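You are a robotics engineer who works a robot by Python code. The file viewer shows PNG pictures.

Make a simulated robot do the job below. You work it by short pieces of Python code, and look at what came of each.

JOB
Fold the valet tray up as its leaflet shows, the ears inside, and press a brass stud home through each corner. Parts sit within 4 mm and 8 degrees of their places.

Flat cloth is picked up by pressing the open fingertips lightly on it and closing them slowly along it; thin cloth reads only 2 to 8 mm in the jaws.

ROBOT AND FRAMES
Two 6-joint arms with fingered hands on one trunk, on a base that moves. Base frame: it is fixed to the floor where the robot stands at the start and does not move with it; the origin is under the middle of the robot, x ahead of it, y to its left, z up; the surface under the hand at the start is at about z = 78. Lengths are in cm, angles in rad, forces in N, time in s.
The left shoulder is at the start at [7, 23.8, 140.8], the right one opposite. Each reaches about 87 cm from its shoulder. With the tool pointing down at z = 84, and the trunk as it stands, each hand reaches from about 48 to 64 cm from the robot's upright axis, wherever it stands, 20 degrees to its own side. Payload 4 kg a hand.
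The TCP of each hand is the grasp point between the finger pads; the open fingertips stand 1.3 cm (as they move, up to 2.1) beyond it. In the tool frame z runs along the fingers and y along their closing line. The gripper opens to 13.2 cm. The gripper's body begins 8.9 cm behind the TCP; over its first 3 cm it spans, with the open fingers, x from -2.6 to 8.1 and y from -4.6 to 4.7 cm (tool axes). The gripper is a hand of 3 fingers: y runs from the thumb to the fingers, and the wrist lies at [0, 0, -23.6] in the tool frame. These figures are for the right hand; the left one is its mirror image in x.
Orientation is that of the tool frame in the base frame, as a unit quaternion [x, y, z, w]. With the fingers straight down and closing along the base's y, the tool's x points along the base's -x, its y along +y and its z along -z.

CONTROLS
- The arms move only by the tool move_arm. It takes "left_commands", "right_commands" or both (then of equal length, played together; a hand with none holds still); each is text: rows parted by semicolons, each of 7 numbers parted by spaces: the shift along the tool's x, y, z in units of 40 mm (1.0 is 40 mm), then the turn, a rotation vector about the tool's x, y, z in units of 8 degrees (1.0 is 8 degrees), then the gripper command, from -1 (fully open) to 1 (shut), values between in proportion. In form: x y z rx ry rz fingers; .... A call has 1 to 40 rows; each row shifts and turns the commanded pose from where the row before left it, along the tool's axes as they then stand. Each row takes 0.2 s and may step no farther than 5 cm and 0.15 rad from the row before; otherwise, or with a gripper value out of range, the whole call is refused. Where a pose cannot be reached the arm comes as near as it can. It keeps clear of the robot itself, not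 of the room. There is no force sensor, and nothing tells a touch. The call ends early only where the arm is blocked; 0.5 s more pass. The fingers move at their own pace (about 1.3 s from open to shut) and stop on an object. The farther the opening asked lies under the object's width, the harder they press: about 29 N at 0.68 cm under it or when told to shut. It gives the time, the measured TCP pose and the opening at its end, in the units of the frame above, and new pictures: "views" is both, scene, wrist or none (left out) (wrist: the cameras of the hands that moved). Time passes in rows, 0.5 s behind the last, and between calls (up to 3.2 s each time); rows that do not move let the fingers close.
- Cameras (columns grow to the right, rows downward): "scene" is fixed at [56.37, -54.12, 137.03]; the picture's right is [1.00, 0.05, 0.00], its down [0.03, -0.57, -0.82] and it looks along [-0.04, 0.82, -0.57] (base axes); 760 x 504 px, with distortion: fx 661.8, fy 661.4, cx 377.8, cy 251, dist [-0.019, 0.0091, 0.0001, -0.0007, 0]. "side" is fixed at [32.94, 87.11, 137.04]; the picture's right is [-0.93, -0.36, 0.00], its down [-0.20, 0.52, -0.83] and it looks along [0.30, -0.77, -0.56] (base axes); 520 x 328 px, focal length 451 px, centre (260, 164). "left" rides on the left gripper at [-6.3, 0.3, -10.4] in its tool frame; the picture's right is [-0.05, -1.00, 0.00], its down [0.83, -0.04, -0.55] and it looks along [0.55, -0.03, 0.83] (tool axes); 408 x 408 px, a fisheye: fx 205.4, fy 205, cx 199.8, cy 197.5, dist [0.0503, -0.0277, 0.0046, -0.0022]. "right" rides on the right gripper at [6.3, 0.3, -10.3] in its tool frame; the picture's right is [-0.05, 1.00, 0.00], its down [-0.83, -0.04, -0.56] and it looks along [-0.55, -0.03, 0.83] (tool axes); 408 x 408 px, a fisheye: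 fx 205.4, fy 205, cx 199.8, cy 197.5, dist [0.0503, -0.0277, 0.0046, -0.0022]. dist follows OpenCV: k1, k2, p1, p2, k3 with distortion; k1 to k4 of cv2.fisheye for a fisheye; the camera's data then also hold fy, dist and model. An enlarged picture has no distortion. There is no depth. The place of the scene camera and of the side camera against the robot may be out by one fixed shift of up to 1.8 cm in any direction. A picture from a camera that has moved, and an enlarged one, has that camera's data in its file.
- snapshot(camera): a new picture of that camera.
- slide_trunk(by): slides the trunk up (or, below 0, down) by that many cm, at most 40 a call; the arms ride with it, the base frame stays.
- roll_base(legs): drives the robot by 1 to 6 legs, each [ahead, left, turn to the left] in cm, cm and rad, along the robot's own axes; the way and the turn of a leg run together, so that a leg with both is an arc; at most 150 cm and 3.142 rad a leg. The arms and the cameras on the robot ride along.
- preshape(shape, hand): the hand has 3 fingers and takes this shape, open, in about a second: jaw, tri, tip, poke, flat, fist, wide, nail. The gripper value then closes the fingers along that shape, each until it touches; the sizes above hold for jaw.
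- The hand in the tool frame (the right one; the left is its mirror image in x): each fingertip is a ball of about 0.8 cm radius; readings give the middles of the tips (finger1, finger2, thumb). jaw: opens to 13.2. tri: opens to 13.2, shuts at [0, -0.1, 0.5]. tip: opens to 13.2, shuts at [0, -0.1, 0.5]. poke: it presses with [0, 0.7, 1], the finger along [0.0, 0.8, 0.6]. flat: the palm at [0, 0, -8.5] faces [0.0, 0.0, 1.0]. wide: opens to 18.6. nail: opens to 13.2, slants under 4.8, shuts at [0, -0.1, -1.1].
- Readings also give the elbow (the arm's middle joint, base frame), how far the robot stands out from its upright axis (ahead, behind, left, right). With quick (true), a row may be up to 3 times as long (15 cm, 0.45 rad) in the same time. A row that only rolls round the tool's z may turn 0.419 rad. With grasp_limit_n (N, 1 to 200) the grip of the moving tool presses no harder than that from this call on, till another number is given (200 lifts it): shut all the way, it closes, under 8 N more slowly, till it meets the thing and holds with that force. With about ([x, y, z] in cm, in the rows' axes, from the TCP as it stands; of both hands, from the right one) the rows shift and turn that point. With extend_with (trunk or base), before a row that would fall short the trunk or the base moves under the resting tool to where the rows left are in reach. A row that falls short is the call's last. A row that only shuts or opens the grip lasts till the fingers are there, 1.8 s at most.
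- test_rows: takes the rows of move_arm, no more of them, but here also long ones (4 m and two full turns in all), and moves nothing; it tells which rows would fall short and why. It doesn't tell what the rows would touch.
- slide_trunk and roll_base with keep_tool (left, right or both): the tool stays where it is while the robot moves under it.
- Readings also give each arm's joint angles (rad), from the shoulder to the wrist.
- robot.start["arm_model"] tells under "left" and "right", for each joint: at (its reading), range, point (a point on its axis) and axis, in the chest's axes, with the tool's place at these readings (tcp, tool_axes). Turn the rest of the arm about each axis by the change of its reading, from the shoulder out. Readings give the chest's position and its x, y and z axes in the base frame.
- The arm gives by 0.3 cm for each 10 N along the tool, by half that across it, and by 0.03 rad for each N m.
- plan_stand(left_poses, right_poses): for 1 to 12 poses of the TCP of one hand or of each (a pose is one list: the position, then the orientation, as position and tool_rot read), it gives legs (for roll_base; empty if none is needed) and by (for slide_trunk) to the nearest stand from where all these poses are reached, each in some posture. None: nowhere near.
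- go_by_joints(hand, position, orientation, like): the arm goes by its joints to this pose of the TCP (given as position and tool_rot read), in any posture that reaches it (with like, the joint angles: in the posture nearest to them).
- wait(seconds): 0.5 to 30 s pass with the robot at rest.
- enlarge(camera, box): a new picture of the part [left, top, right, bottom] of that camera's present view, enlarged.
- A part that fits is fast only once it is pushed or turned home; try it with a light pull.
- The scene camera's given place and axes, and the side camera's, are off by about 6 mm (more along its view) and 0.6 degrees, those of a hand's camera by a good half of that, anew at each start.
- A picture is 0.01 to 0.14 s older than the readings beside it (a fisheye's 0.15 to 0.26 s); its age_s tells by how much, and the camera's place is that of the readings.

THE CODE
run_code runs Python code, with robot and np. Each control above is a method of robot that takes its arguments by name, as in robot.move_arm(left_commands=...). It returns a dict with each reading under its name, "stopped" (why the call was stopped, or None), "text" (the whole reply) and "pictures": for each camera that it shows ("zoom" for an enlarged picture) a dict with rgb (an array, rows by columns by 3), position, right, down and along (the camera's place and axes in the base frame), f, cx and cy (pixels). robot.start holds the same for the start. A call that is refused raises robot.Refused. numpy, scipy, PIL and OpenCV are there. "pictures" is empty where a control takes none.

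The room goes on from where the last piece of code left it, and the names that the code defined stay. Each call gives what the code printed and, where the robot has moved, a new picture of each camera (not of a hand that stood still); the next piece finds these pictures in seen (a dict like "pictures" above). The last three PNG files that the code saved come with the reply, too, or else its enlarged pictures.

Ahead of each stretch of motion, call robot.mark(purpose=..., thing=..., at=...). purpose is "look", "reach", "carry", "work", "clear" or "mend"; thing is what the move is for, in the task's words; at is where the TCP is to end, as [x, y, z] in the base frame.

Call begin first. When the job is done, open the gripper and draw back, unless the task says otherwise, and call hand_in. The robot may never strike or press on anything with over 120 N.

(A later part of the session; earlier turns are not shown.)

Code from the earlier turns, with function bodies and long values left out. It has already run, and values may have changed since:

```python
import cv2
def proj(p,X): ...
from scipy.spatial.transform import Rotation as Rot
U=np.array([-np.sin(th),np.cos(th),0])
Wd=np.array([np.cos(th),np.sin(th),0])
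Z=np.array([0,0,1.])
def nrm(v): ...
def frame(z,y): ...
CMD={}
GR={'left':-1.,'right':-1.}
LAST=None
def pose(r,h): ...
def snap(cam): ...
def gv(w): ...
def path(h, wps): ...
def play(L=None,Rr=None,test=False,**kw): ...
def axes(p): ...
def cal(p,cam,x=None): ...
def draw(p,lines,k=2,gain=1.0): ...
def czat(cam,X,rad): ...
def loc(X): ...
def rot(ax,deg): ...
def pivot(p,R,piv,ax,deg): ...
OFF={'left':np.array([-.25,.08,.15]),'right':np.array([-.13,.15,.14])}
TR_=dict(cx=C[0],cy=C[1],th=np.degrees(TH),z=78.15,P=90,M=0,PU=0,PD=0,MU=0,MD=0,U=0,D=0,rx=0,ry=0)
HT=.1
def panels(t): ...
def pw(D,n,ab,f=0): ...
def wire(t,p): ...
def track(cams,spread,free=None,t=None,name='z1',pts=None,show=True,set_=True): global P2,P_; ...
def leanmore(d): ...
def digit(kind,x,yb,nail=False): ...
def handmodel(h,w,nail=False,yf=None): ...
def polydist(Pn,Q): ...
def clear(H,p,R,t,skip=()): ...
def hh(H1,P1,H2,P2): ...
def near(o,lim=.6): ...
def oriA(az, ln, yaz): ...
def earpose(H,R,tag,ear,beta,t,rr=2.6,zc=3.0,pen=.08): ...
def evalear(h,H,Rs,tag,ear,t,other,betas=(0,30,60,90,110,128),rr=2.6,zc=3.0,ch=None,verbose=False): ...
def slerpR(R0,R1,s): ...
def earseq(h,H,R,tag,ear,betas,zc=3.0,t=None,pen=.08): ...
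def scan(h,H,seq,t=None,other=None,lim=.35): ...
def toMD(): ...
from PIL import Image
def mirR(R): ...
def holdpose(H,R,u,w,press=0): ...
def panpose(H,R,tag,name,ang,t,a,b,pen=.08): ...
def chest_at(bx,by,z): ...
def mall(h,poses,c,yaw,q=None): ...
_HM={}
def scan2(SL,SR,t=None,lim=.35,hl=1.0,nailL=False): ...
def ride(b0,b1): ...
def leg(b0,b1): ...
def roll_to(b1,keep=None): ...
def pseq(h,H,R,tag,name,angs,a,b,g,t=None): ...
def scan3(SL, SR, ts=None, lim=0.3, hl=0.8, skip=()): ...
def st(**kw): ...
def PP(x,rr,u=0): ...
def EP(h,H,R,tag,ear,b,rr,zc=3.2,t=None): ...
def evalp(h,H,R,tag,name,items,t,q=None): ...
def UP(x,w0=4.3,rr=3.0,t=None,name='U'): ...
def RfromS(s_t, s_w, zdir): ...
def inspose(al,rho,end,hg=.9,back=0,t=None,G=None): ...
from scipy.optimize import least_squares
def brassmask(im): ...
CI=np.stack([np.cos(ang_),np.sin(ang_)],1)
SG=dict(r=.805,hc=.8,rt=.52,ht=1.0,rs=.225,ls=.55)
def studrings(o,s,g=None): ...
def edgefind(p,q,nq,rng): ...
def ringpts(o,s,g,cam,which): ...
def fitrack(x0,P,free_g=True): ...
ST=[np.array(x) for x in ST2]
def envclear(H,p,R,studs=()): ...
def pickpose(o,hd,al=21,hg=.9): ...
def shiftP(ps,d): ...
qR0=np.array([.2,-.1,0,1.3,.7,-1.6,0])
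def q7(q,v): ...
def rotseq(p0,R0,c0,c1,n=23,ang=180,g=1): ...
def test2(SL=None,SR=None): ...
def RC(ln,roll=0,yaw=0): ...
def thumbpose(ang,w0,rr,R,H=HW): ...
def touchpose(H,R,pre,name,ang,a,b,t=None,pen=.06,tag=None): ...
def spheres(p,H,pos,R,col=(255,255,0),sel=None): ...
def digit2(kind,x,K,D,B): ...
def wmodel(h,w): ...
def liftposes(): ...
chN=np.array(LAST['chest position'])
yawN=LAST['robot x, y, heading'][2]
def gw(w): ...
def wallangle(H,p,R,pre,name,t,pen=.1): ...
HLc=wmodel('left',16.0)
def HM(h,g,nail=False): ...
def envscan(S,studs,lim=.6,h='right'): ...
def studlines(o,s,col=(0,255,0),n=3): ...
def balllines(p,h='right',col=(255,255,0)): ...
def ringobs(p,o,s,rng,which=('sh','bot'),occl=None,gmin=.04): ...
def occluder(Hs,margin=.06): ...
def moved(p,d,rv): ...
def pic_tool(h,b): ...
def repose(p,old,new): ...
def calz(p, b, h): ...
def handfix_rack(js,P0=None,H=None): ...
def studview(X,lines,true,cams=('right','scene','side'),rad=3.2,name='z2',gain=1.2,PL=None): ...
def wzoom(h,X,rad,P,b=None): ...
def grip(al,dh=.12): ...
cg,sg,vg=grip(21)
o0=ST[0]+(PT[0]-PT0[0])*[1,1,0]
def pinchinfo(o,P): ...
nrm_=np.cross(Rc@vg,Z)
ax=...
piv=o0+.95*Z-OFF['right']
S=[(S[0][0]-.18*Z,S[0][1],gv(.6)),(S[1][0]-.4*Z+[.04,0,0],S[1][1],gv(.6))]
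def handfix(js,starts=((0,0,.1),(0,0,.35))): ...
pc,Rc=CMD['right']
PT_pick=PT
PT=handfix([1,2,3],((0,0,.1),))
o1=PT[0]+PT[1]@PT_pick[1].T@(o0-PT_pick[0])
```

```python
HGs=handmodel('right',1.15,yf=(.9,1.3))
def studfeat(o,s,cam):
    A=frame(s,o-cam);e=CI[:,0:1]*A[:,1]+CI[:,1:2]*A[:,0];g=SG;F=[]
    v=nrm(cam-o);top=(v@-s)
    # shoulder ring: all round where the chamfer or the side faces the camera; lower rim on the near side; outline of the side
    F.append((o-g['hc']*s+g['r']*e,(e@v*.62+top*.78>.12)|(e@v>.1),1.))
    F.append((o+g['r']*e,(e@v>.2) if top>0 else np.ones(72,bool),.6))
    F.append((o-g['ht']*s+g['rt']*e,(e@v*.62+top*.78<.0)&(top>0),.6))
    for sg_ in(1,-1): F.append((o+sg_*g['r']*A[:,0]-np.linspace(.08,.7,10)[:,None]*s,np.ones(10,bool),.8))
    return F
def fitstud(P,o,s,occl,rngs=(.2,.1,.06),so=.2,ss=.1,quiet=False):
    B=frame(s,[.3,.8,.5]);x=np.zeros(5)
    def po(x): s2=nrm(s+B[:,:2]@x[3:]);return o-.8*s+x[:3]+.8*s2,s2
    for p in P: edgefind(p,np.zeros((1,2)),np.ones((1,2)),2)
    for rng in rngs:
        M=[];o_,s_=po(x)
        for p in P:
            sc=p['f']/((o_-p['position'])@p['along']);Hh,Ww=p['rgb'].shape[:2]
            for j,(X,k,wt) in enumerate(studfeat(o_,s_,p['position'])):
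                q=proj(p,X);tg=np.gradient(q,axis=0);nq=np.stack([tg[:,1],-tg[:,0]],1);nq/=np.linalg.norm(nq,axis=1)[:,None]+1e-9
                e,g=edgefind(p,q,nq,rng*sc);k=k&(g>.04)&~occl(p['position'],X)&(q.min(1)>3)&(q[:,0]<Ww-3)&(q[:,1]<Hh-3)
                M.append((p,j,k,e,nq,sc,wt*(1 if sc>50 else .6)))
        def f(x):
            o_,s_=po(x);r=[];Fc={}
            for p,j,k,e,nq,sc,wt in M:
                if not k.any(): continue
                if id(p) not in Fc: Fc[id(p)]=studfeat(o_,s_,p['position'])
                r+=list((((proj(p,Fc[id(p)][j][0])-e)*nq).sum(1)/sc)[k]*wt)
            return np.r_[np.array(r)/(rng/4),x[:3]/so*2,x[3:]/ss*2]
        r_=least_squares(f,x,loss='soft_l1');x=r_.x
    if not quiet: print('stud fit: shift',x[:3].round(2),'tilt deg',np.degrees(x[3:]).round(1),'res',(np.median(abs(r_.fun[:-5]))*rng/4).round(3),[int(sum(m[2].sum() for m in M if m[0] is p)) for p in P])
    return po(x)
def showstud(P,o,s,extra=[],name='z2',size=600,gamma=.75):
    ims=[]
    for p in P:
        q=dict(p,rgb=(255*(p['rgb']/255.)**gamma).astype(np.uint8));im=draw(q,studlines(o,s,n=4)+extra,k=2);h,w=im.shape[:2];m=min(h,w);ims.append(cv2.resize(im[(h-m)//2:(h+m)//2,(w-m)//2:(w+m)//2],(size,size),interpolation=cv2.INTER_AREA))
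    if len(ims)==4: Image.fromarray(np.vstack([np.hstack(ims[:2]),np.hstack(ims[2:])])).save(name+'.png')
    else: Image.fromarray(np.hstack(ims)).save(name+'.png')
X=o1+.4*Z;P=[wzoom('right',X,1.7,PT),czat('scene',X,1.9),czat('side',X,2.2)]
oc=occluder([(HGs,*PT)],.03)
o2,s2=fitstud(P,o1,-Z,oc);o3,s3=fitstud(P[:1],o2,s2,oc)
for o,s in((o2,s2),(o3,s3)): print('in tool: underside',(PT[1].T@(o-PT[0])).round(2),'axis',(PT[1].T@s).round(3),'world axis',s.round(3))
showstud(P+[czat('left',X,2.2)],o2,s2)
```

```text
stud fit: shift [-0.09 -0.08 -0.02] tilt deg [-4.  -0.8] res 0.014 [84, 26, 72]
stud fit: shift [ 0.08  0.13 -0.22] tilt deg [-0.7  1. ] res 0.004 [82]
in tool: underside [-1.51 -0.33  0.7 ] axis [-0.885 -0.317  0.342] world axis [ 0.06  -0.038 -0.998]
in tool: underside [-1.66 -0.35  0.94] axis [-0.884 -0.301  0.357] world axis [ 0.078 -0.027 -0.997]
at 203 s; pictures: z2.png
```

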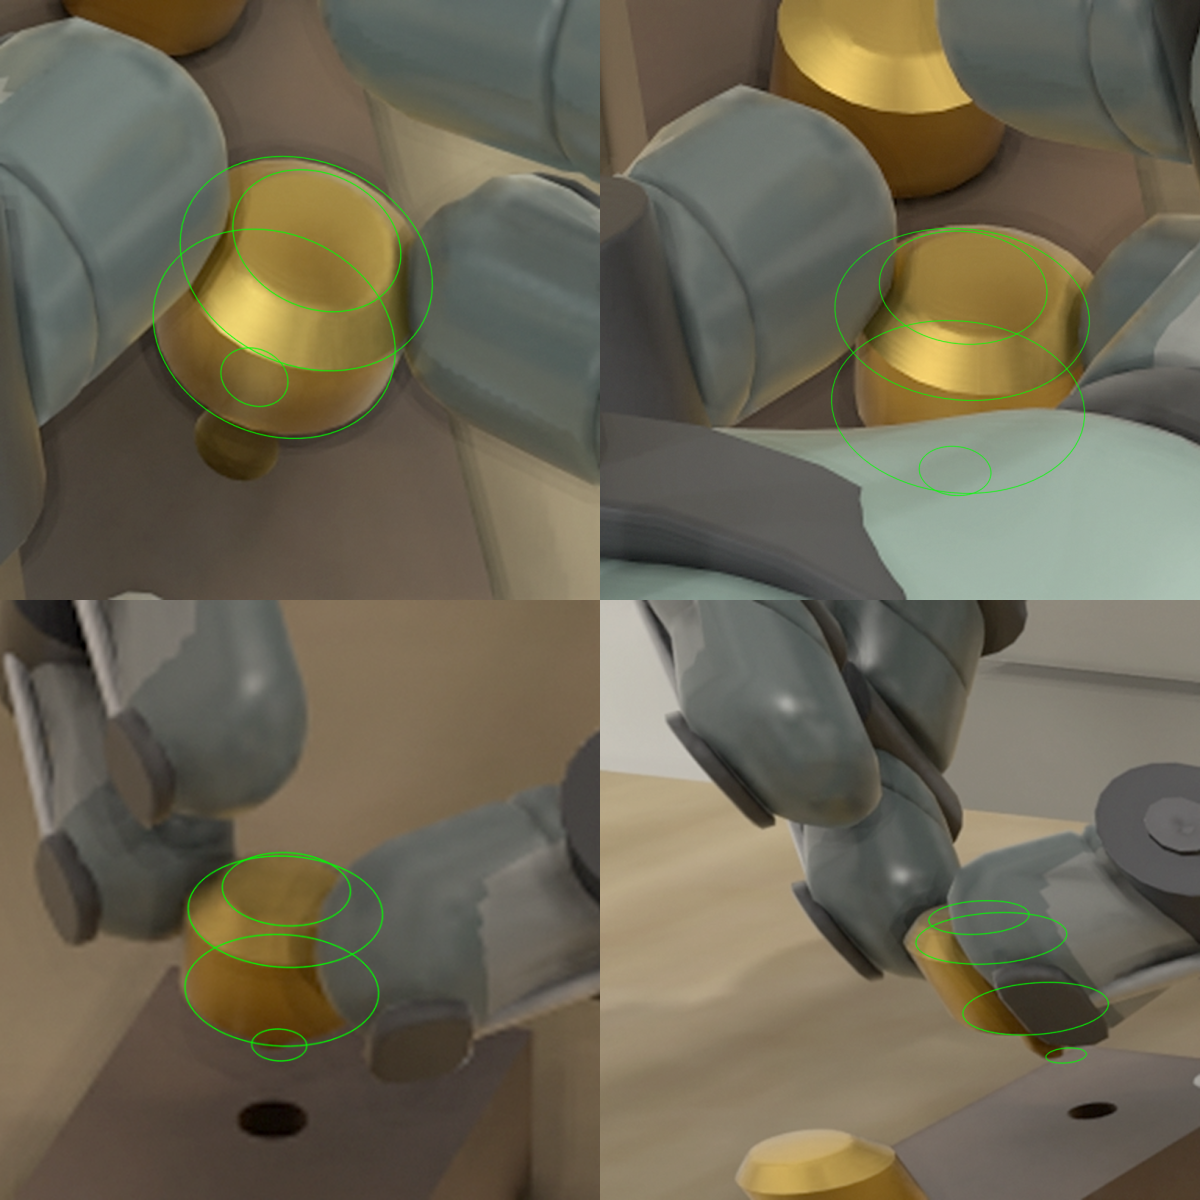

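```python
SG['r']=.775
GS=(np.array([-1.56,-.31,.8]),nrm([-.884,-.31,.35]),None)
t=track(('scene','side','left'),dict(cx=.08,cy=.08,th=.4,U=2,D=2),['cx','cy','th','P','M','U','D','PU','PD'],st(cx=41.0,cy=13.33,th=96.2,U=85,D=88,P=84,PU=88,PD=88,MU=87,MD=87))
tc=st(P=88,U=90,D=90,PU=90,PD=90,MU=90,MD=90)
for rho in(36,40,44,48):
    p,R=inspose(0,rho,1,hg=0,G=GS);print(rho,near(clear(HGs,p,R,tc),.45),hh(HLc,pose(LAST,'left'),HGs,(p,R)),mall('right',[(p,R),(p-1.3*U,R),(p-2*U-4*R[:,2],R)],chN,yawN,q7(qR0,1.5)))
```

```text
{'cx': 41.23, 'cy': 13.2, 'th': 96.14, 'P': 83.98, 'M': 90.3, 'U': 86.7, 'D': 89.55, 'PU': 88.18, 'PD': 88.33} {'P': 382, 'M': 373, 'U': 150, 'PU': 55, 'MU': 108, 'PD': 52, 'MD': 92, 'D': 88} med res mm 0.15 {'left': [0.02, -0.08, -0.02], 'scene': [0.01, 0.08, -0.0], 'side': [-0.01, -0.0, -0.07]}
36 {'P': (-0.12, 'Tnail'), 'PU': (0.06, 'f-1nail'), 'U': (0.34, 'f-1nail')} (0.94, 'Tdist', 'Tnail') -0.0
40 {'B': (0.31, 'f-1mid'), 'P': (-0.11, 'Tnail'), 'PU': (0.06, 'f-1nail'), 'U': (0.34, 'f-1nail')} (0.94, 'Tdist', 'Tnail') 0.04
44 {'B': (0.11, 'f-1mid'), 'P': (-0.08, 'Tnail'), 'PU': (0.06, 'f-1nail'), 'U': (0.34, 'f-1nail'), 'table': (0.31, 'f-1mid')} (0.95, 'Tdist', 'Tnail') 0.07
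48 {'B': (-0.09, 'f-1mid'), 'P': (-0.03, 'Tnail'), 'PU': (0.06, 'f-1nail'), 'M': (0.31, 'f-1prox'), 'U': (0.34, 'f-1nail'), 'table': (0.11, 'f-1mid')} (0.97, 'Tdist', 'Tnail') 0.11
at 203 s; pictures: z1.png
```

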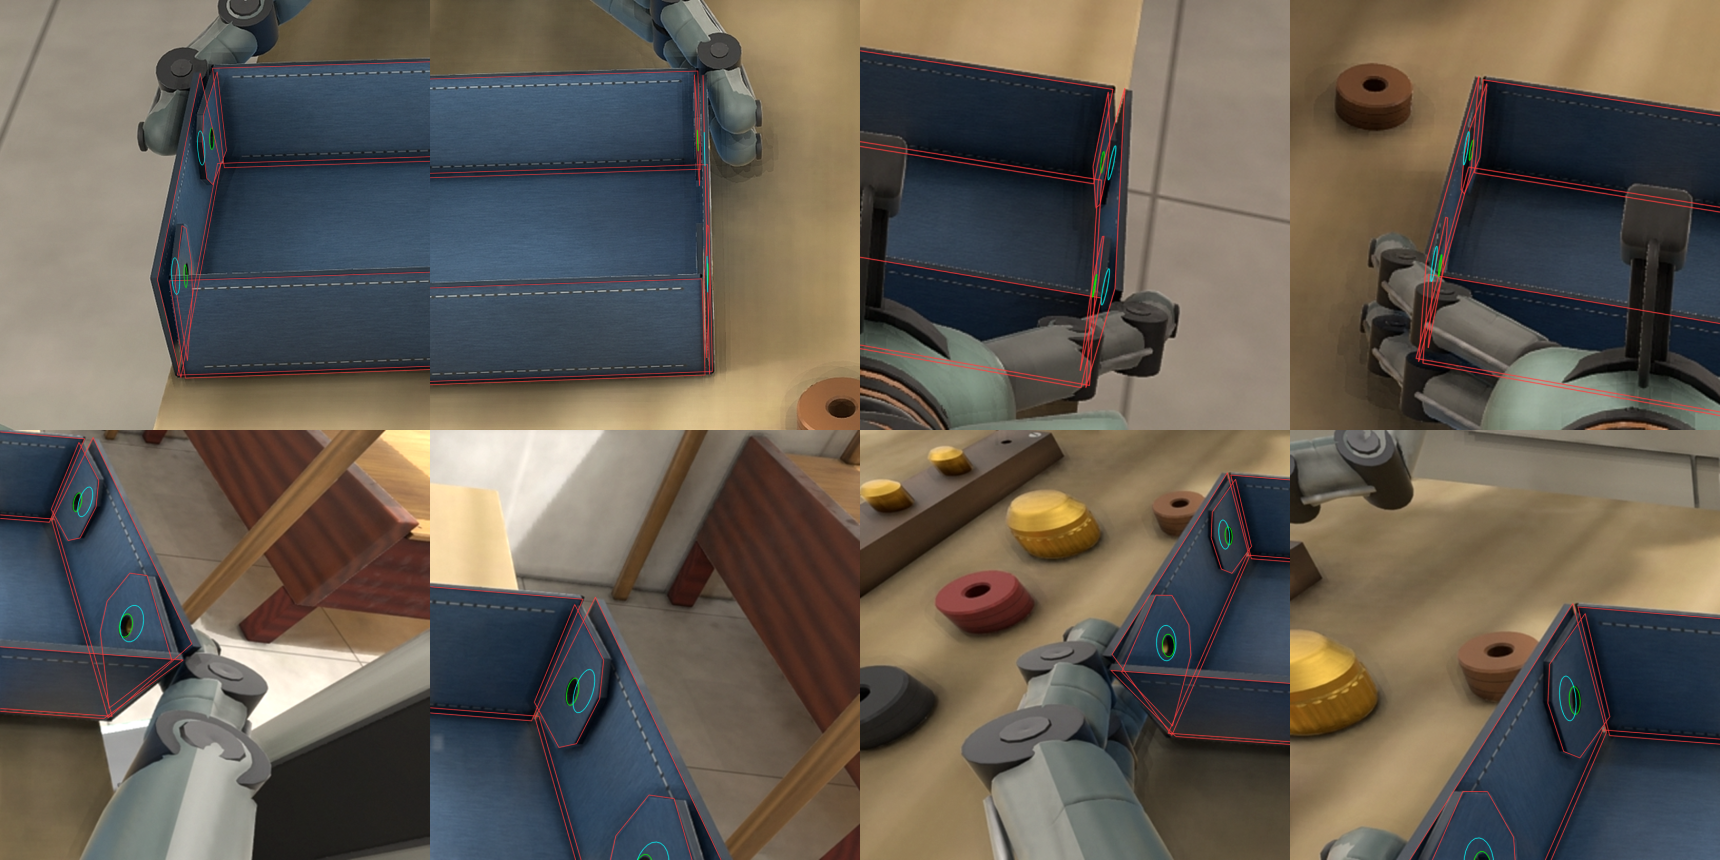

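```python
def holes(end,t=None):
    t=t or TR_;D=panels(t);n='U' if end>0 else 'D'
    return pw(D,'P'+n,np.array([[2.1,2.48]]),HT)[0],pw(D,n,np.array([[3.4,2.5]]),HT)[0]
eh,ey=holes(1);print(loc(eh),loc(ey))
def studpose(X,end,rho,G=None):
    # tool pose that puts the head's underside at X, the stud pointing out through that end
    c,s,_=G or GS;R=RfromS(s,end*U,-Z*np.cos(np.radians(rho))+Wd*np.sin(np.radians(rho)));return X-R@c,R
RHO=43;pi_,Ri=studpose(eh-1.5*U,1,RHO)
pc,Rc=CMD['right'];print(np.degrees(Rot.from_matrix(Rc.T@Ri).magnitude()))
OFF['right']=np.array([.40,-.12,.2])
via=pi_-4.0*Ri[:,2]-.8*U+1.2*Z
WR=[(4,pc+[-2,-1,3.5],slerpR(Rc,Ri,.08),None),(8,np.array([50,7,88.5]),slerpR(Rc,Ri,.58),None),(7,via-OFF['right'],Ri,None),(5,pi_-OFF['right'],None,None)]
SR=path('right',WR)
_HM[('right',.5,False)]=HGs
w=scan3(None,SR,lim=.6,hl=1.5);w2=envscan(SR,[1,2,3],1.0);print(w,w2,test2(None,SR))
```

```text
[7.19 3.67 2.59] [7.54 3.4  2.4 ]
95.90732834409847
22 {'r': {'P': (0.26, 'Tnail')}} (2.37, 'Tmid', 'Tnail')
23 {'r': {'B': (0.35, 'f-1mid'), 'P': (-0.12, 'Tnail'), 'table': (0.55, 'f-1mid')}} (2.06, 'Tmid', 'Tnail')
23 {'table': (0.55, 'f-1mid')}
-0.12 0.55 True
at 203 s; pictures: scene, side
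```

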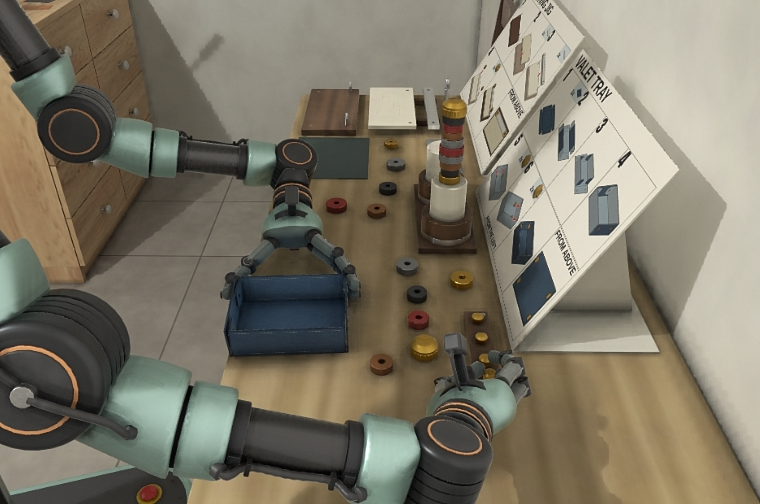

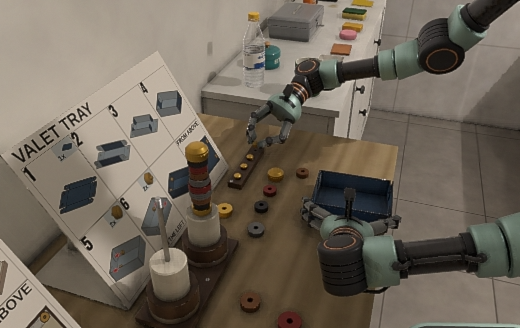

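```python
def hover(p,H,P,sel,col=(255,255,0)):
    L=[];X=H[0]@P[1].T+P[0]
    for x,r_,tg in zip(X,H[1],H[2]):
        if any(tg.startswith(s) for s in sel): A=frame(x-p['position'],[.1,.2,1]);L.append((x+r_*CI[::3][np.r_[0:24,0]]@A[:,:2].T,(255,60,60) if 'nail' in tg else col))
    return L
PTc=(PT[0]+[.07,0,0],PT[1]);X=o1+.7*Z
Pv=[czat('side',X+[-.8,0,0],3.4),czat('left',X+[-.8,0,0],3.4),czat('scene',X,3.6),wzoom('right',X,3.6,PT)]
k=np.array([i for i,tg in enumerate(HGs[2]) if 'ball' in tg or 'nail' in tg or (tg.endswith('mid') and not HGs[2][i-1].endswith('mid')) or (tg.endswith('prox') and not HGs[2][i-1].endswith('prox'))])
Hs=tuple(a[k] for a in HGs);ims=[]
for p in Pv:
    q=dict(p,rgb=(255*(p['rgb']/255.)**.7).astype(np.uint8));im=draw(q,hover(p,Hs,PTc if p is not Pv[3] else PT,('T','f')),k=2);h,w=im.shape[:2];m=min(h,w);ims.append(cv2.resize(im[(h-m)//2:(h+m)//2,(w-m)//2:(w+m)//2],(750,750),interpolation=cv2.INTER_AREA))
Image.fromarray(np.vstack([np.hstack(ims[:2]),np.hstack(ims[2:])])).save('z1.png')
```

```text
at 203 s; pictures: z1.png
```

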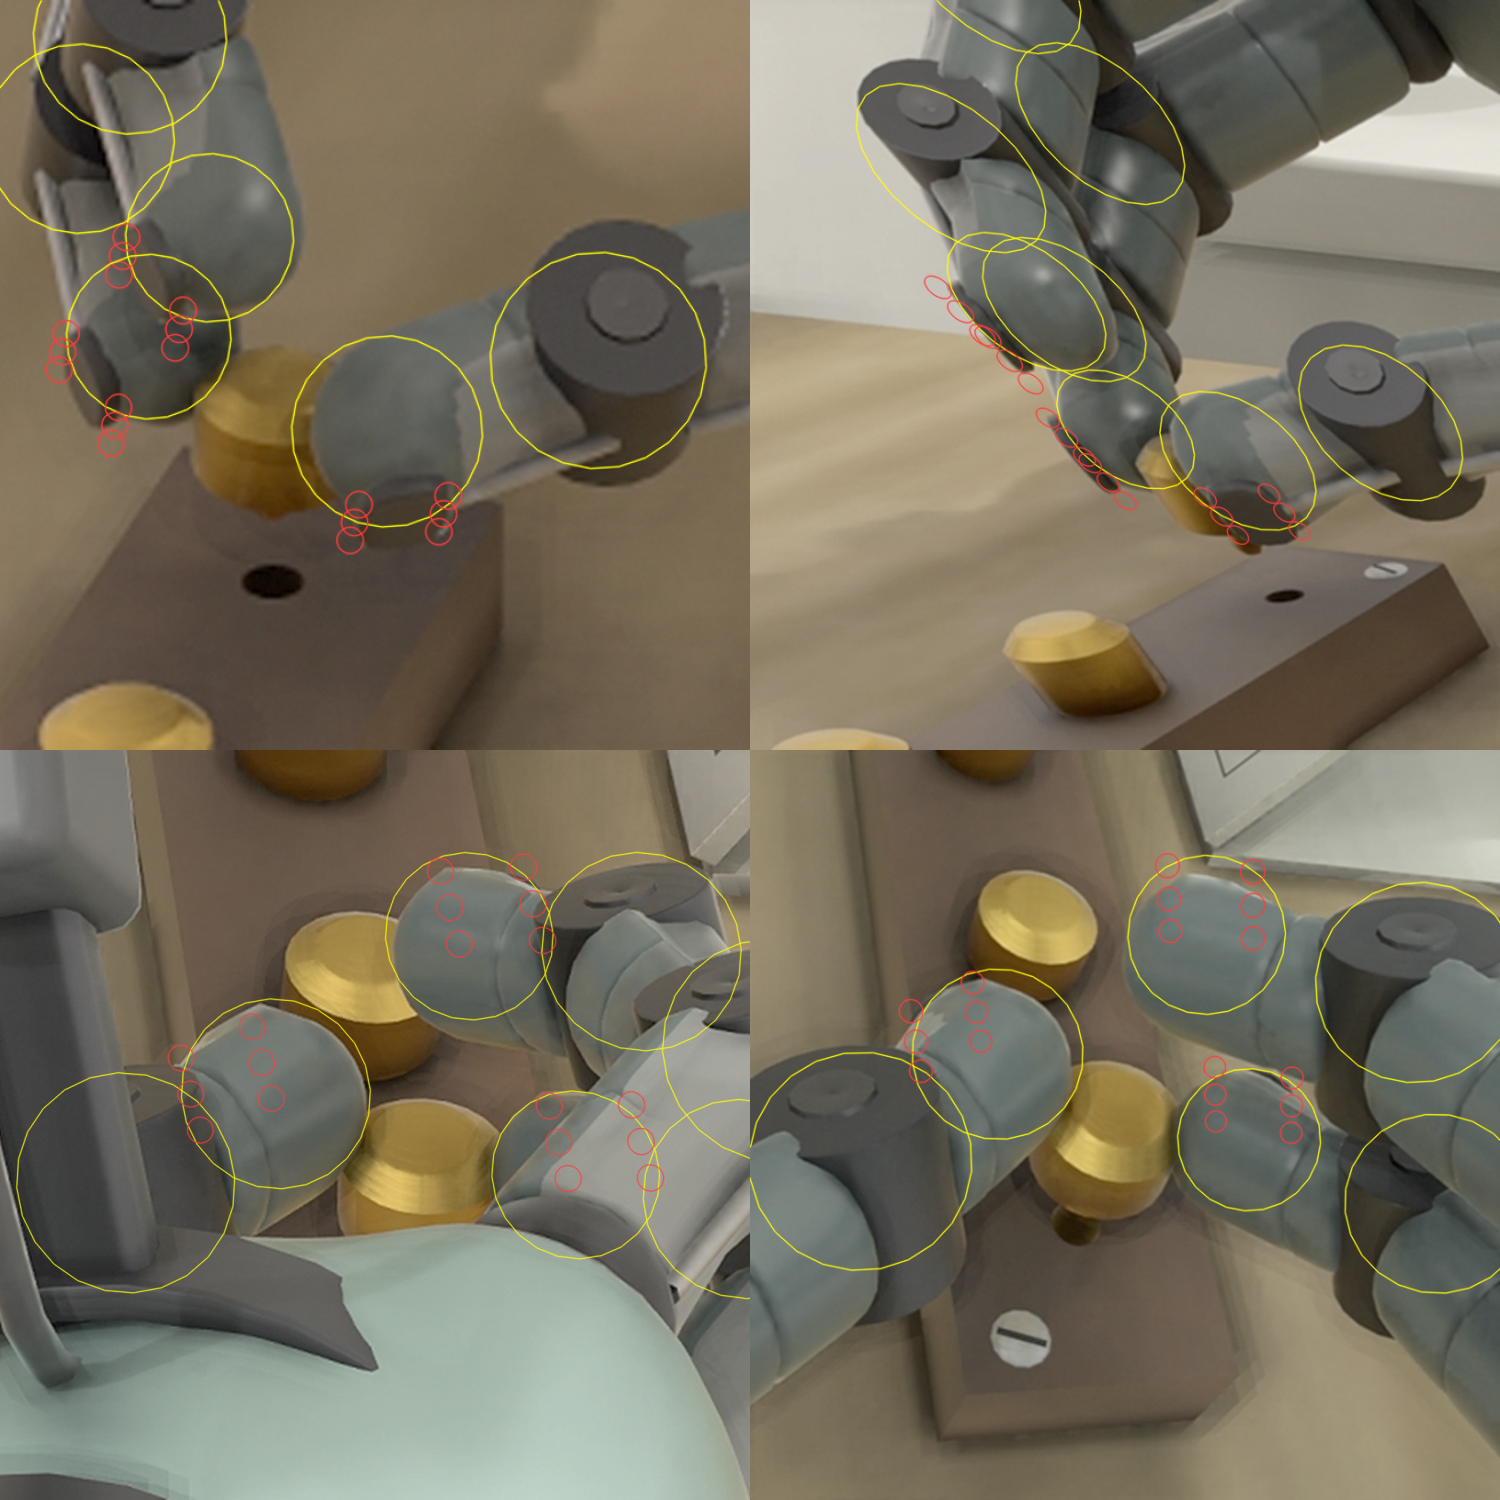

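```python
import inspect
from PIL import Image
ims=[robot.snapshot(camera=c)['pictures'][c]['rgb'] for c in ('scene','side','left','right')]
Wt=760+520;canvas=np.zeros((504+408,Wt,3),np.uint8)
canvas[:504,:760]=ims[0];canvas[:328,760:]=ims[1];canvas[504:,:408]=ims[2];canvas[504:,408:816]=ims[3]
Image.fromarray(canvas).save('all.png')
```

```text
at 203 s; pictures: all.png
```

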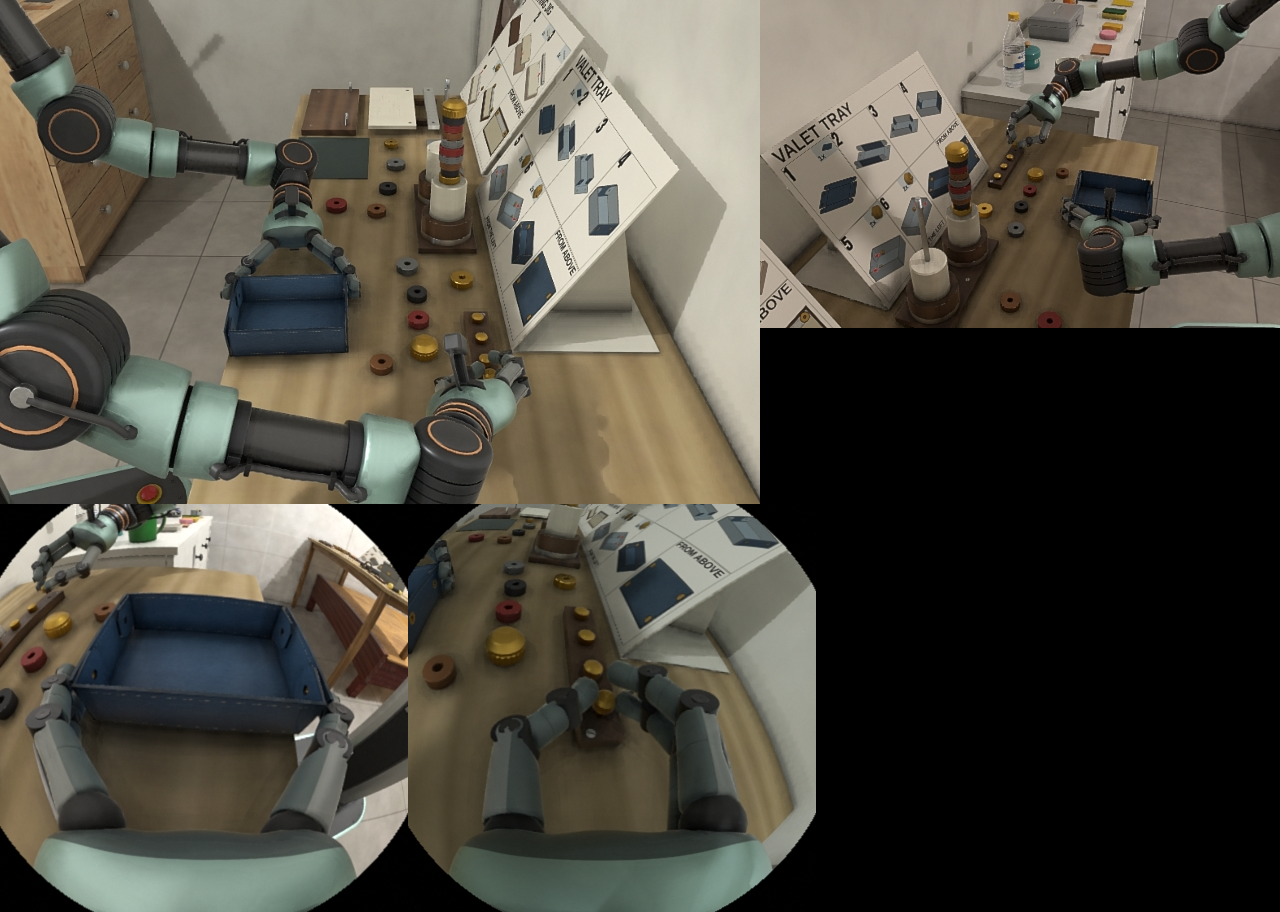

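```python
a=robot.enlarge(camera='side',box=[60,150,220,310])['pictures']['zoom']['rgb']
b=robot.enlarge(camera='scene',box=[470,130,600,330])['pictures']['zoom']['rgb']
c=robot.enlarge(camera='right',box=[170,0,330,140])['pictures']['zoom']['rgb']
print(a.shape,b.shape,c.shape)
Image.fromarray(a).save('a.png');Image.fromarray(b).save('b.png');Image.fromarray(c).save('c.png')
```

```text
(328, 520, 3) (505, 760, 3) (408, 408, 3)
at 203 s; pictures: a.png, b.png, c.png
```

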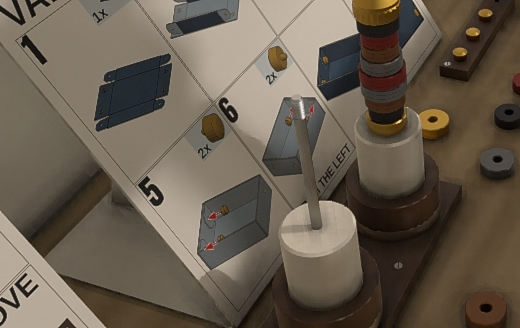

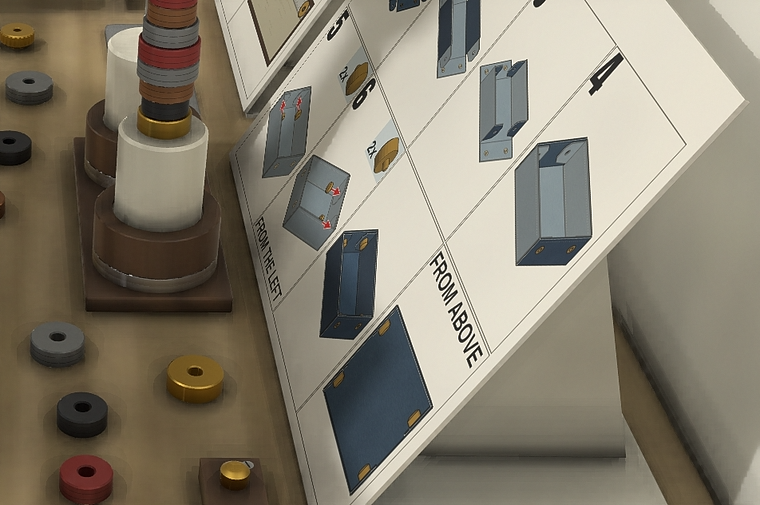

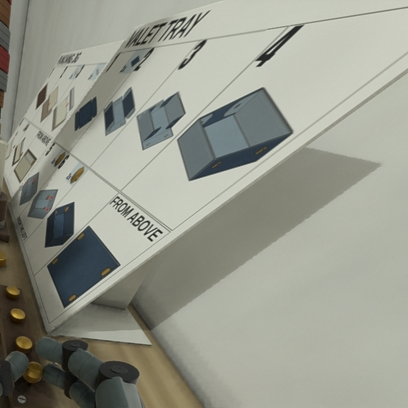

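```python
eh,ey=holes(1);print(loc(eh),loc(ey))
t90=st(P=88,U=90)
for rho in (41,43,45,47,49):
    for nm,X,t in (('pre',eh-1.5*U,TR_),('tip',eh-.5*U,TR_),('home',holes(1,t90)[1]-.35*U,t90)):
        p,R=studpose(X,1,rho)
        c=clear(HM('right',GR['right']),p,R,t)
        print(rho,nm,near(c,.5),hh(HM('left',GR['left']),pose(LAST,'left'),HM('right',GR['right']),(p,R)))
print(RHO)
```

```text
[7.19 3.67 2.59] [7.54 3.4  2.4 ]
41 pre {'B': (0.45, 'f-1mid'), 'P': (-0.12, 'Tnail')} (2.05, 'Tmid', 'Tnail')
41 tip {'B': (0.45, 'f-1mid'), 'P': (-0.12, 'Tnail')} (1.26, 'Tmid', 'Tnail')
41 home {'B': (0.26, 'f-1mid'), 'P': (-0.1, 'Tnail'), 'PU': (0.21, 'f-1nail'), 'U': (0.41, 'f-1nail'), 'table': (0.46, 'f-1mid')} (1.0, 'Tdist', 'Tnail')
43 pre {'B': (0.35, 'f-1mid'), 'P': (-0.12, 'Tnail')} (2.06, 'Tmid', 'Tnail')
43 tip {'B': (0.35, 'f-1mid'), 'P': (-0.12, 'Tnail')} (1.26, 'Tmid', 'Tnail')
43 home {'B': (0.16, 'f-1mid'), 'P': (-0.09, 'Tnail'), 'PU': (0.21, 'f-1nail'), 'U': (0.41, 'f-1nail'), 'table': (0.36, 'f-1mid')} (1.01, 'Tdist', 'Tnail')
45 pre {'B': (0.25, 'f-1mid'), 'P': (-0.1, 'Tnail'), 'table': (0.45, 'f-1mid')} (2.06, 'Tmid', 'Tnail')
45 tip {'B': (0.25, 'f-1mid'), 'P': (-0.1, 'Tnail'), 'table': (0.45, 'f-1mid')} (1.27, 'Tmid', 'Tnail')
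45 home {'B': (0.06, 'f-1mid'), 'P': (-0.07, 'Tnail'), 'PU': (0.21, 'f-1nail'), 'U': (0.41, 'f-1nail'), 'table': (0.26, 'f-1mid')} (1.02, 'Tdist', 'Tnail')
47 pre {'B': (0.15, 'f-1mid'), 'P': (-0.08, 'Tnail'), 'table': (0.35, 'f-1mid')} (2.07, 'Tmid', 'Tnail')
47 tip {'B': (0.15, 'f-1mid'), 'P': (-0.08, 'Tnail'), 'table': (0.35, 'f-1mid')} (1.28, 'Tmid', 'Tnail')
47 home {'B': (-0.04, 'f-1mid'), 'P': (-0.04, 'Tnail'), 'PU': (0.21, 'f-1nail'), 'M': (0.43, 'f-1prox'), 'U': (0.41, 'f-1nail'), 'table': (0.16, 'f-1mid')} (1.03, 'Tdist', 'Tnail')
49 pre {'B': (0.05, 'f-1mid'), 'P': (-0.05, 'Tnail'), 'table': (0.25, 'f-1mid')} (2.08, 'Tmid', 'Tnail')
49 tip {'B': (0.05, 'f-1mid'), 'P': (-0.05, 'Tnail'), 'table': (0.25, 'f-1mid')} (1.29, 'Tmid', 'Tnail')
49 home {'B': (-0.13, 'f-1mid'), 'P': (-0.02, 'Tnail'), 'PU': (0.21, 'f-1nail'), 'M': (0.21, 'f-1prox'), 'U': (0.41, 'f-1nail'), 'table': (0.07, 'f-1mid')} (1.04, 'Tdist', 'Tnail')
43
at 203 s; pictures: none, as the robot has not moved
```

```python
RHO=44
p,R=studpose(eh-1.6*U-.3*Wd+.05*Z,1,RHO);p=p-OFF['right']
WR2=WR[:2]+[(7,p-4*R[:,2]+1.2*Z-.5*U,R,None),(5,p,None,None)]
SR=path('right',WR2)
print(scan3(None,SR,lim=.5), envscan(SR,ST[1:]), test2(None,SR))
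for i in range(17,len(SR)):
    a=SR[i];print(i,loc(a[0]+OFF['right']+a[1]@GS[0]))
```

```text
23 {'r': {'B': (0.35, 'f-1mid'), 'P': (0.19, 'Tnail')}} (2.31, 'Tmid', 'Tnail')
Traceback (most recent call last):
  File "code164", line 5, in <module>
    print(scan3(None,SR,lim=.5), envscan(SR,ST[1:]), test2(None,SR))
                                 ~~~~~~~^^^^^^^^^^^
  File "code138", line 10, in envscan
    c=envclear(HM(h,g),p+OFF[h],R,studs);w=min(w,min(v[0] for v in c.values()))
  File "code115", line 11, in envclear
    for j in studs: put('stud%d'%j,np.hypot(np.maximum(np.hypot(*(X[:,:2]-ST[j][:2]).T)-.8,0),np.maximum(X[:,2]-80.35,0)))
                        ~~~~~~~~^~
TypeError: %d format: a real number is required, not numpy.ndarray
at 203 s; pictures: none, as the robot has not moved
```

```python
w1=scan3(None,SR,lim=.5);w2=envscan(SR,[1,2,3]);ok=test2(None,SR);print(w1,w2,ok)
for i in range(17,len(SR)):
    a=SR[i];print(i,loc(a[0]+OFF['right']+a[1]@GS[0]))
if w1>.15 and w2>.25 and ok:
    robot.mark(purpose='carry',thing='brass stud to the first corner',at=list(map(float,SR[-1][0])))
    r=play(None,SR)
```

```text
23 {'r': {'B': (0.35, 'f-1mid'), 'P': (0.19, 'Tnail')}} (2.31, 'Tmid', 'Tnail')
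23 {'table': (0.55, 'f-1mid')}
0.19 0.55 True
17 [ 2.83 -0.1   7.03]
18 [3.69 0.77 6.53]
19 [4.27 1.44 5.87]
20 [4.79 2.06 5.13]
21 [5.22 2.6  4.35]
22 [5.5  3.04 3.51]
23 [5.59 3.37 2.64]
t 208.3 stopped None base [-2.07, 6.92, 0.35] chest [-1.56, 6.77, 128.65]
left [40.62 17.47 80.38] err [ 0.22 -0.31  0.18] rot [-0.1  0.3  0.1] w 15.81 [[-1.23, 8.57, -0.22], [1.22, 8.79, -0.28], [-0.01, -8.93, -0.38]] [0.272, -0.129, 0.0, 1.056, 1.068, -1.627, -0.274]
right [37.1 16.  81.3] err [ 0.45 -0.28  0.32] rot [ 0.1 -0.1  0.5] w 0.5 [[1.23, 1.11, 0.47], [-1.19, 1.06, 0.47], [-0.08, -1.18, 0.55]] [0.072, -0.065, 0.0, 1.602, 0.768, -1.827, 1.482]
at 208 s; pictures: scene, right, side
```

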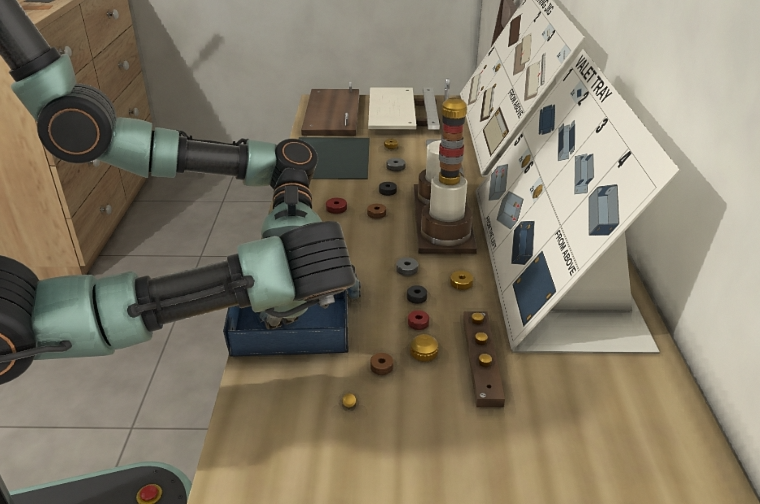

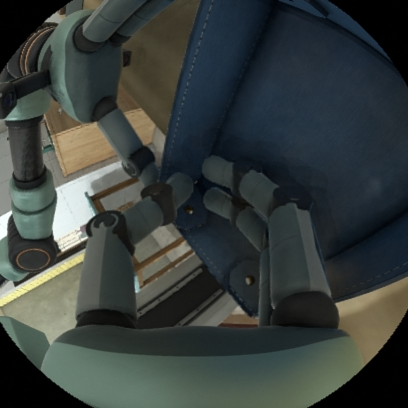

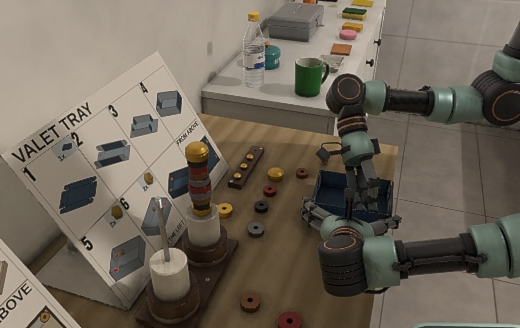

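```python
b=cal(snap('scene'),'scene')
def hit(p,uv,z):
    import cv2
    d=np.array([(uv[0]-p['cx'])/p['f'],(uv[1]-p['cy'])/p['f'],1.]);v=axes(p)@d;return p['position']+v*(z-p['position'][2])/v[2]
X0=hit(b,(349,400),78.5);print(X0)
ims=[]
for c in ('scene','side'):
    p=czat(c,X0,3.0);im=p['rgb'];h,w=im.shape[:2];ims.append(cv2.resize(im,(int(w*600/h),600),interpolation=cv2.INTER_CUBIC))
Image.fromarray(np.hstack(ims)).save('z1.png')
```

```text
[50.15830205  0.10390371 78.5       ]
at 208 s; pictures: z1.png
```

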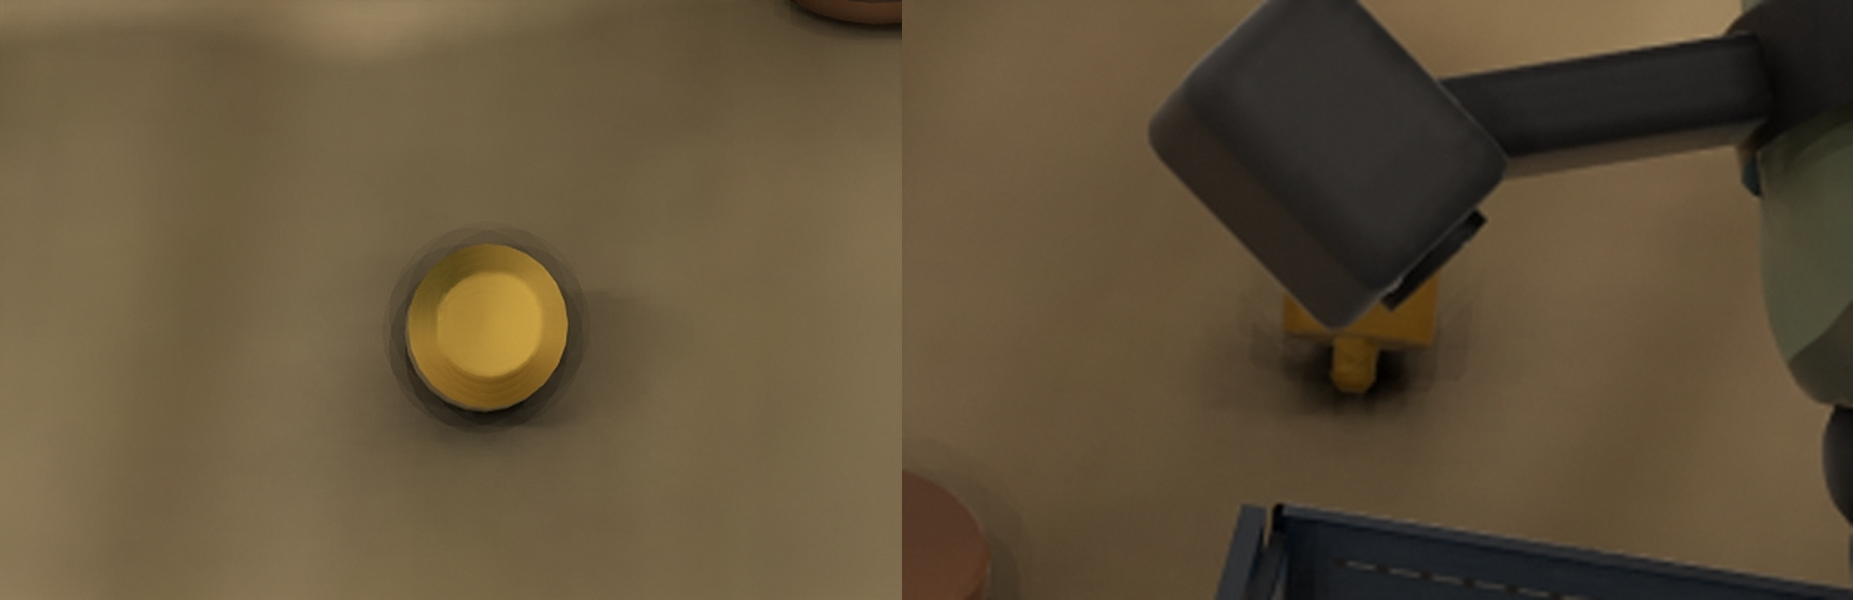

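```python
t=track(('scene','side','left'),dict(cx=.15,cy=.15,th=.5),free=['cx','cy','th','P','M','U','D','PU','PD'],name='z1')
eh,ey=holes(1);print(loc(eh),loc(ey))
Pc=(CMD['right'][0]+OFF['right'],CMD['right'][1])
ims=[]
p=wzoom('right',eh,2.5,Pc);ims.append(cv2.resize(draw(dict(p,rgb=(255*(p['rgb']/255.)**.6).astype(np.uint8)),wire(TR_,p),k=2),(816,816)))
p=czat('left',eh,2.5);ims.append(cv2.resize(draw(dict(p,rgb=(255*(p['rgb']/255.)**.6).astype(np.uint8)),wire(TR_,p),k=2),(816,816)))
Image.fromarray(np.hstack(ims)).save('z2.png')
p=czat('left',X0,3);Image.fromarray(cv2.resize(p['rgb'],(816,816),interpolation=cv2.INTER_CUBIC)).save('z3.png')
```

```text
{'cx': 41.09, 'cy': 13.3, 'th': 96.04, 'P': 84.45, 'M': 90.63, 'U': 89.24, 'D': 89.25, 'PU': 92.96, 'PD': 87.72} {'M': 296, 'P': 180, 'PU': 23, 'U': 42, 'PD': 50, 'MD': 82, 'D': 80} med res mm 0.13 {'left': [0.0, 0.0, -0.05], 'scene': [-0.0, -0.01, 0.01], 'side': [0.01, -0.02, 0.02]}
[7.01 3.66 2.57] [7.43 3.4  2.4 ]
at 208 s; pictures: z1.png, z2.png, z3.png
```

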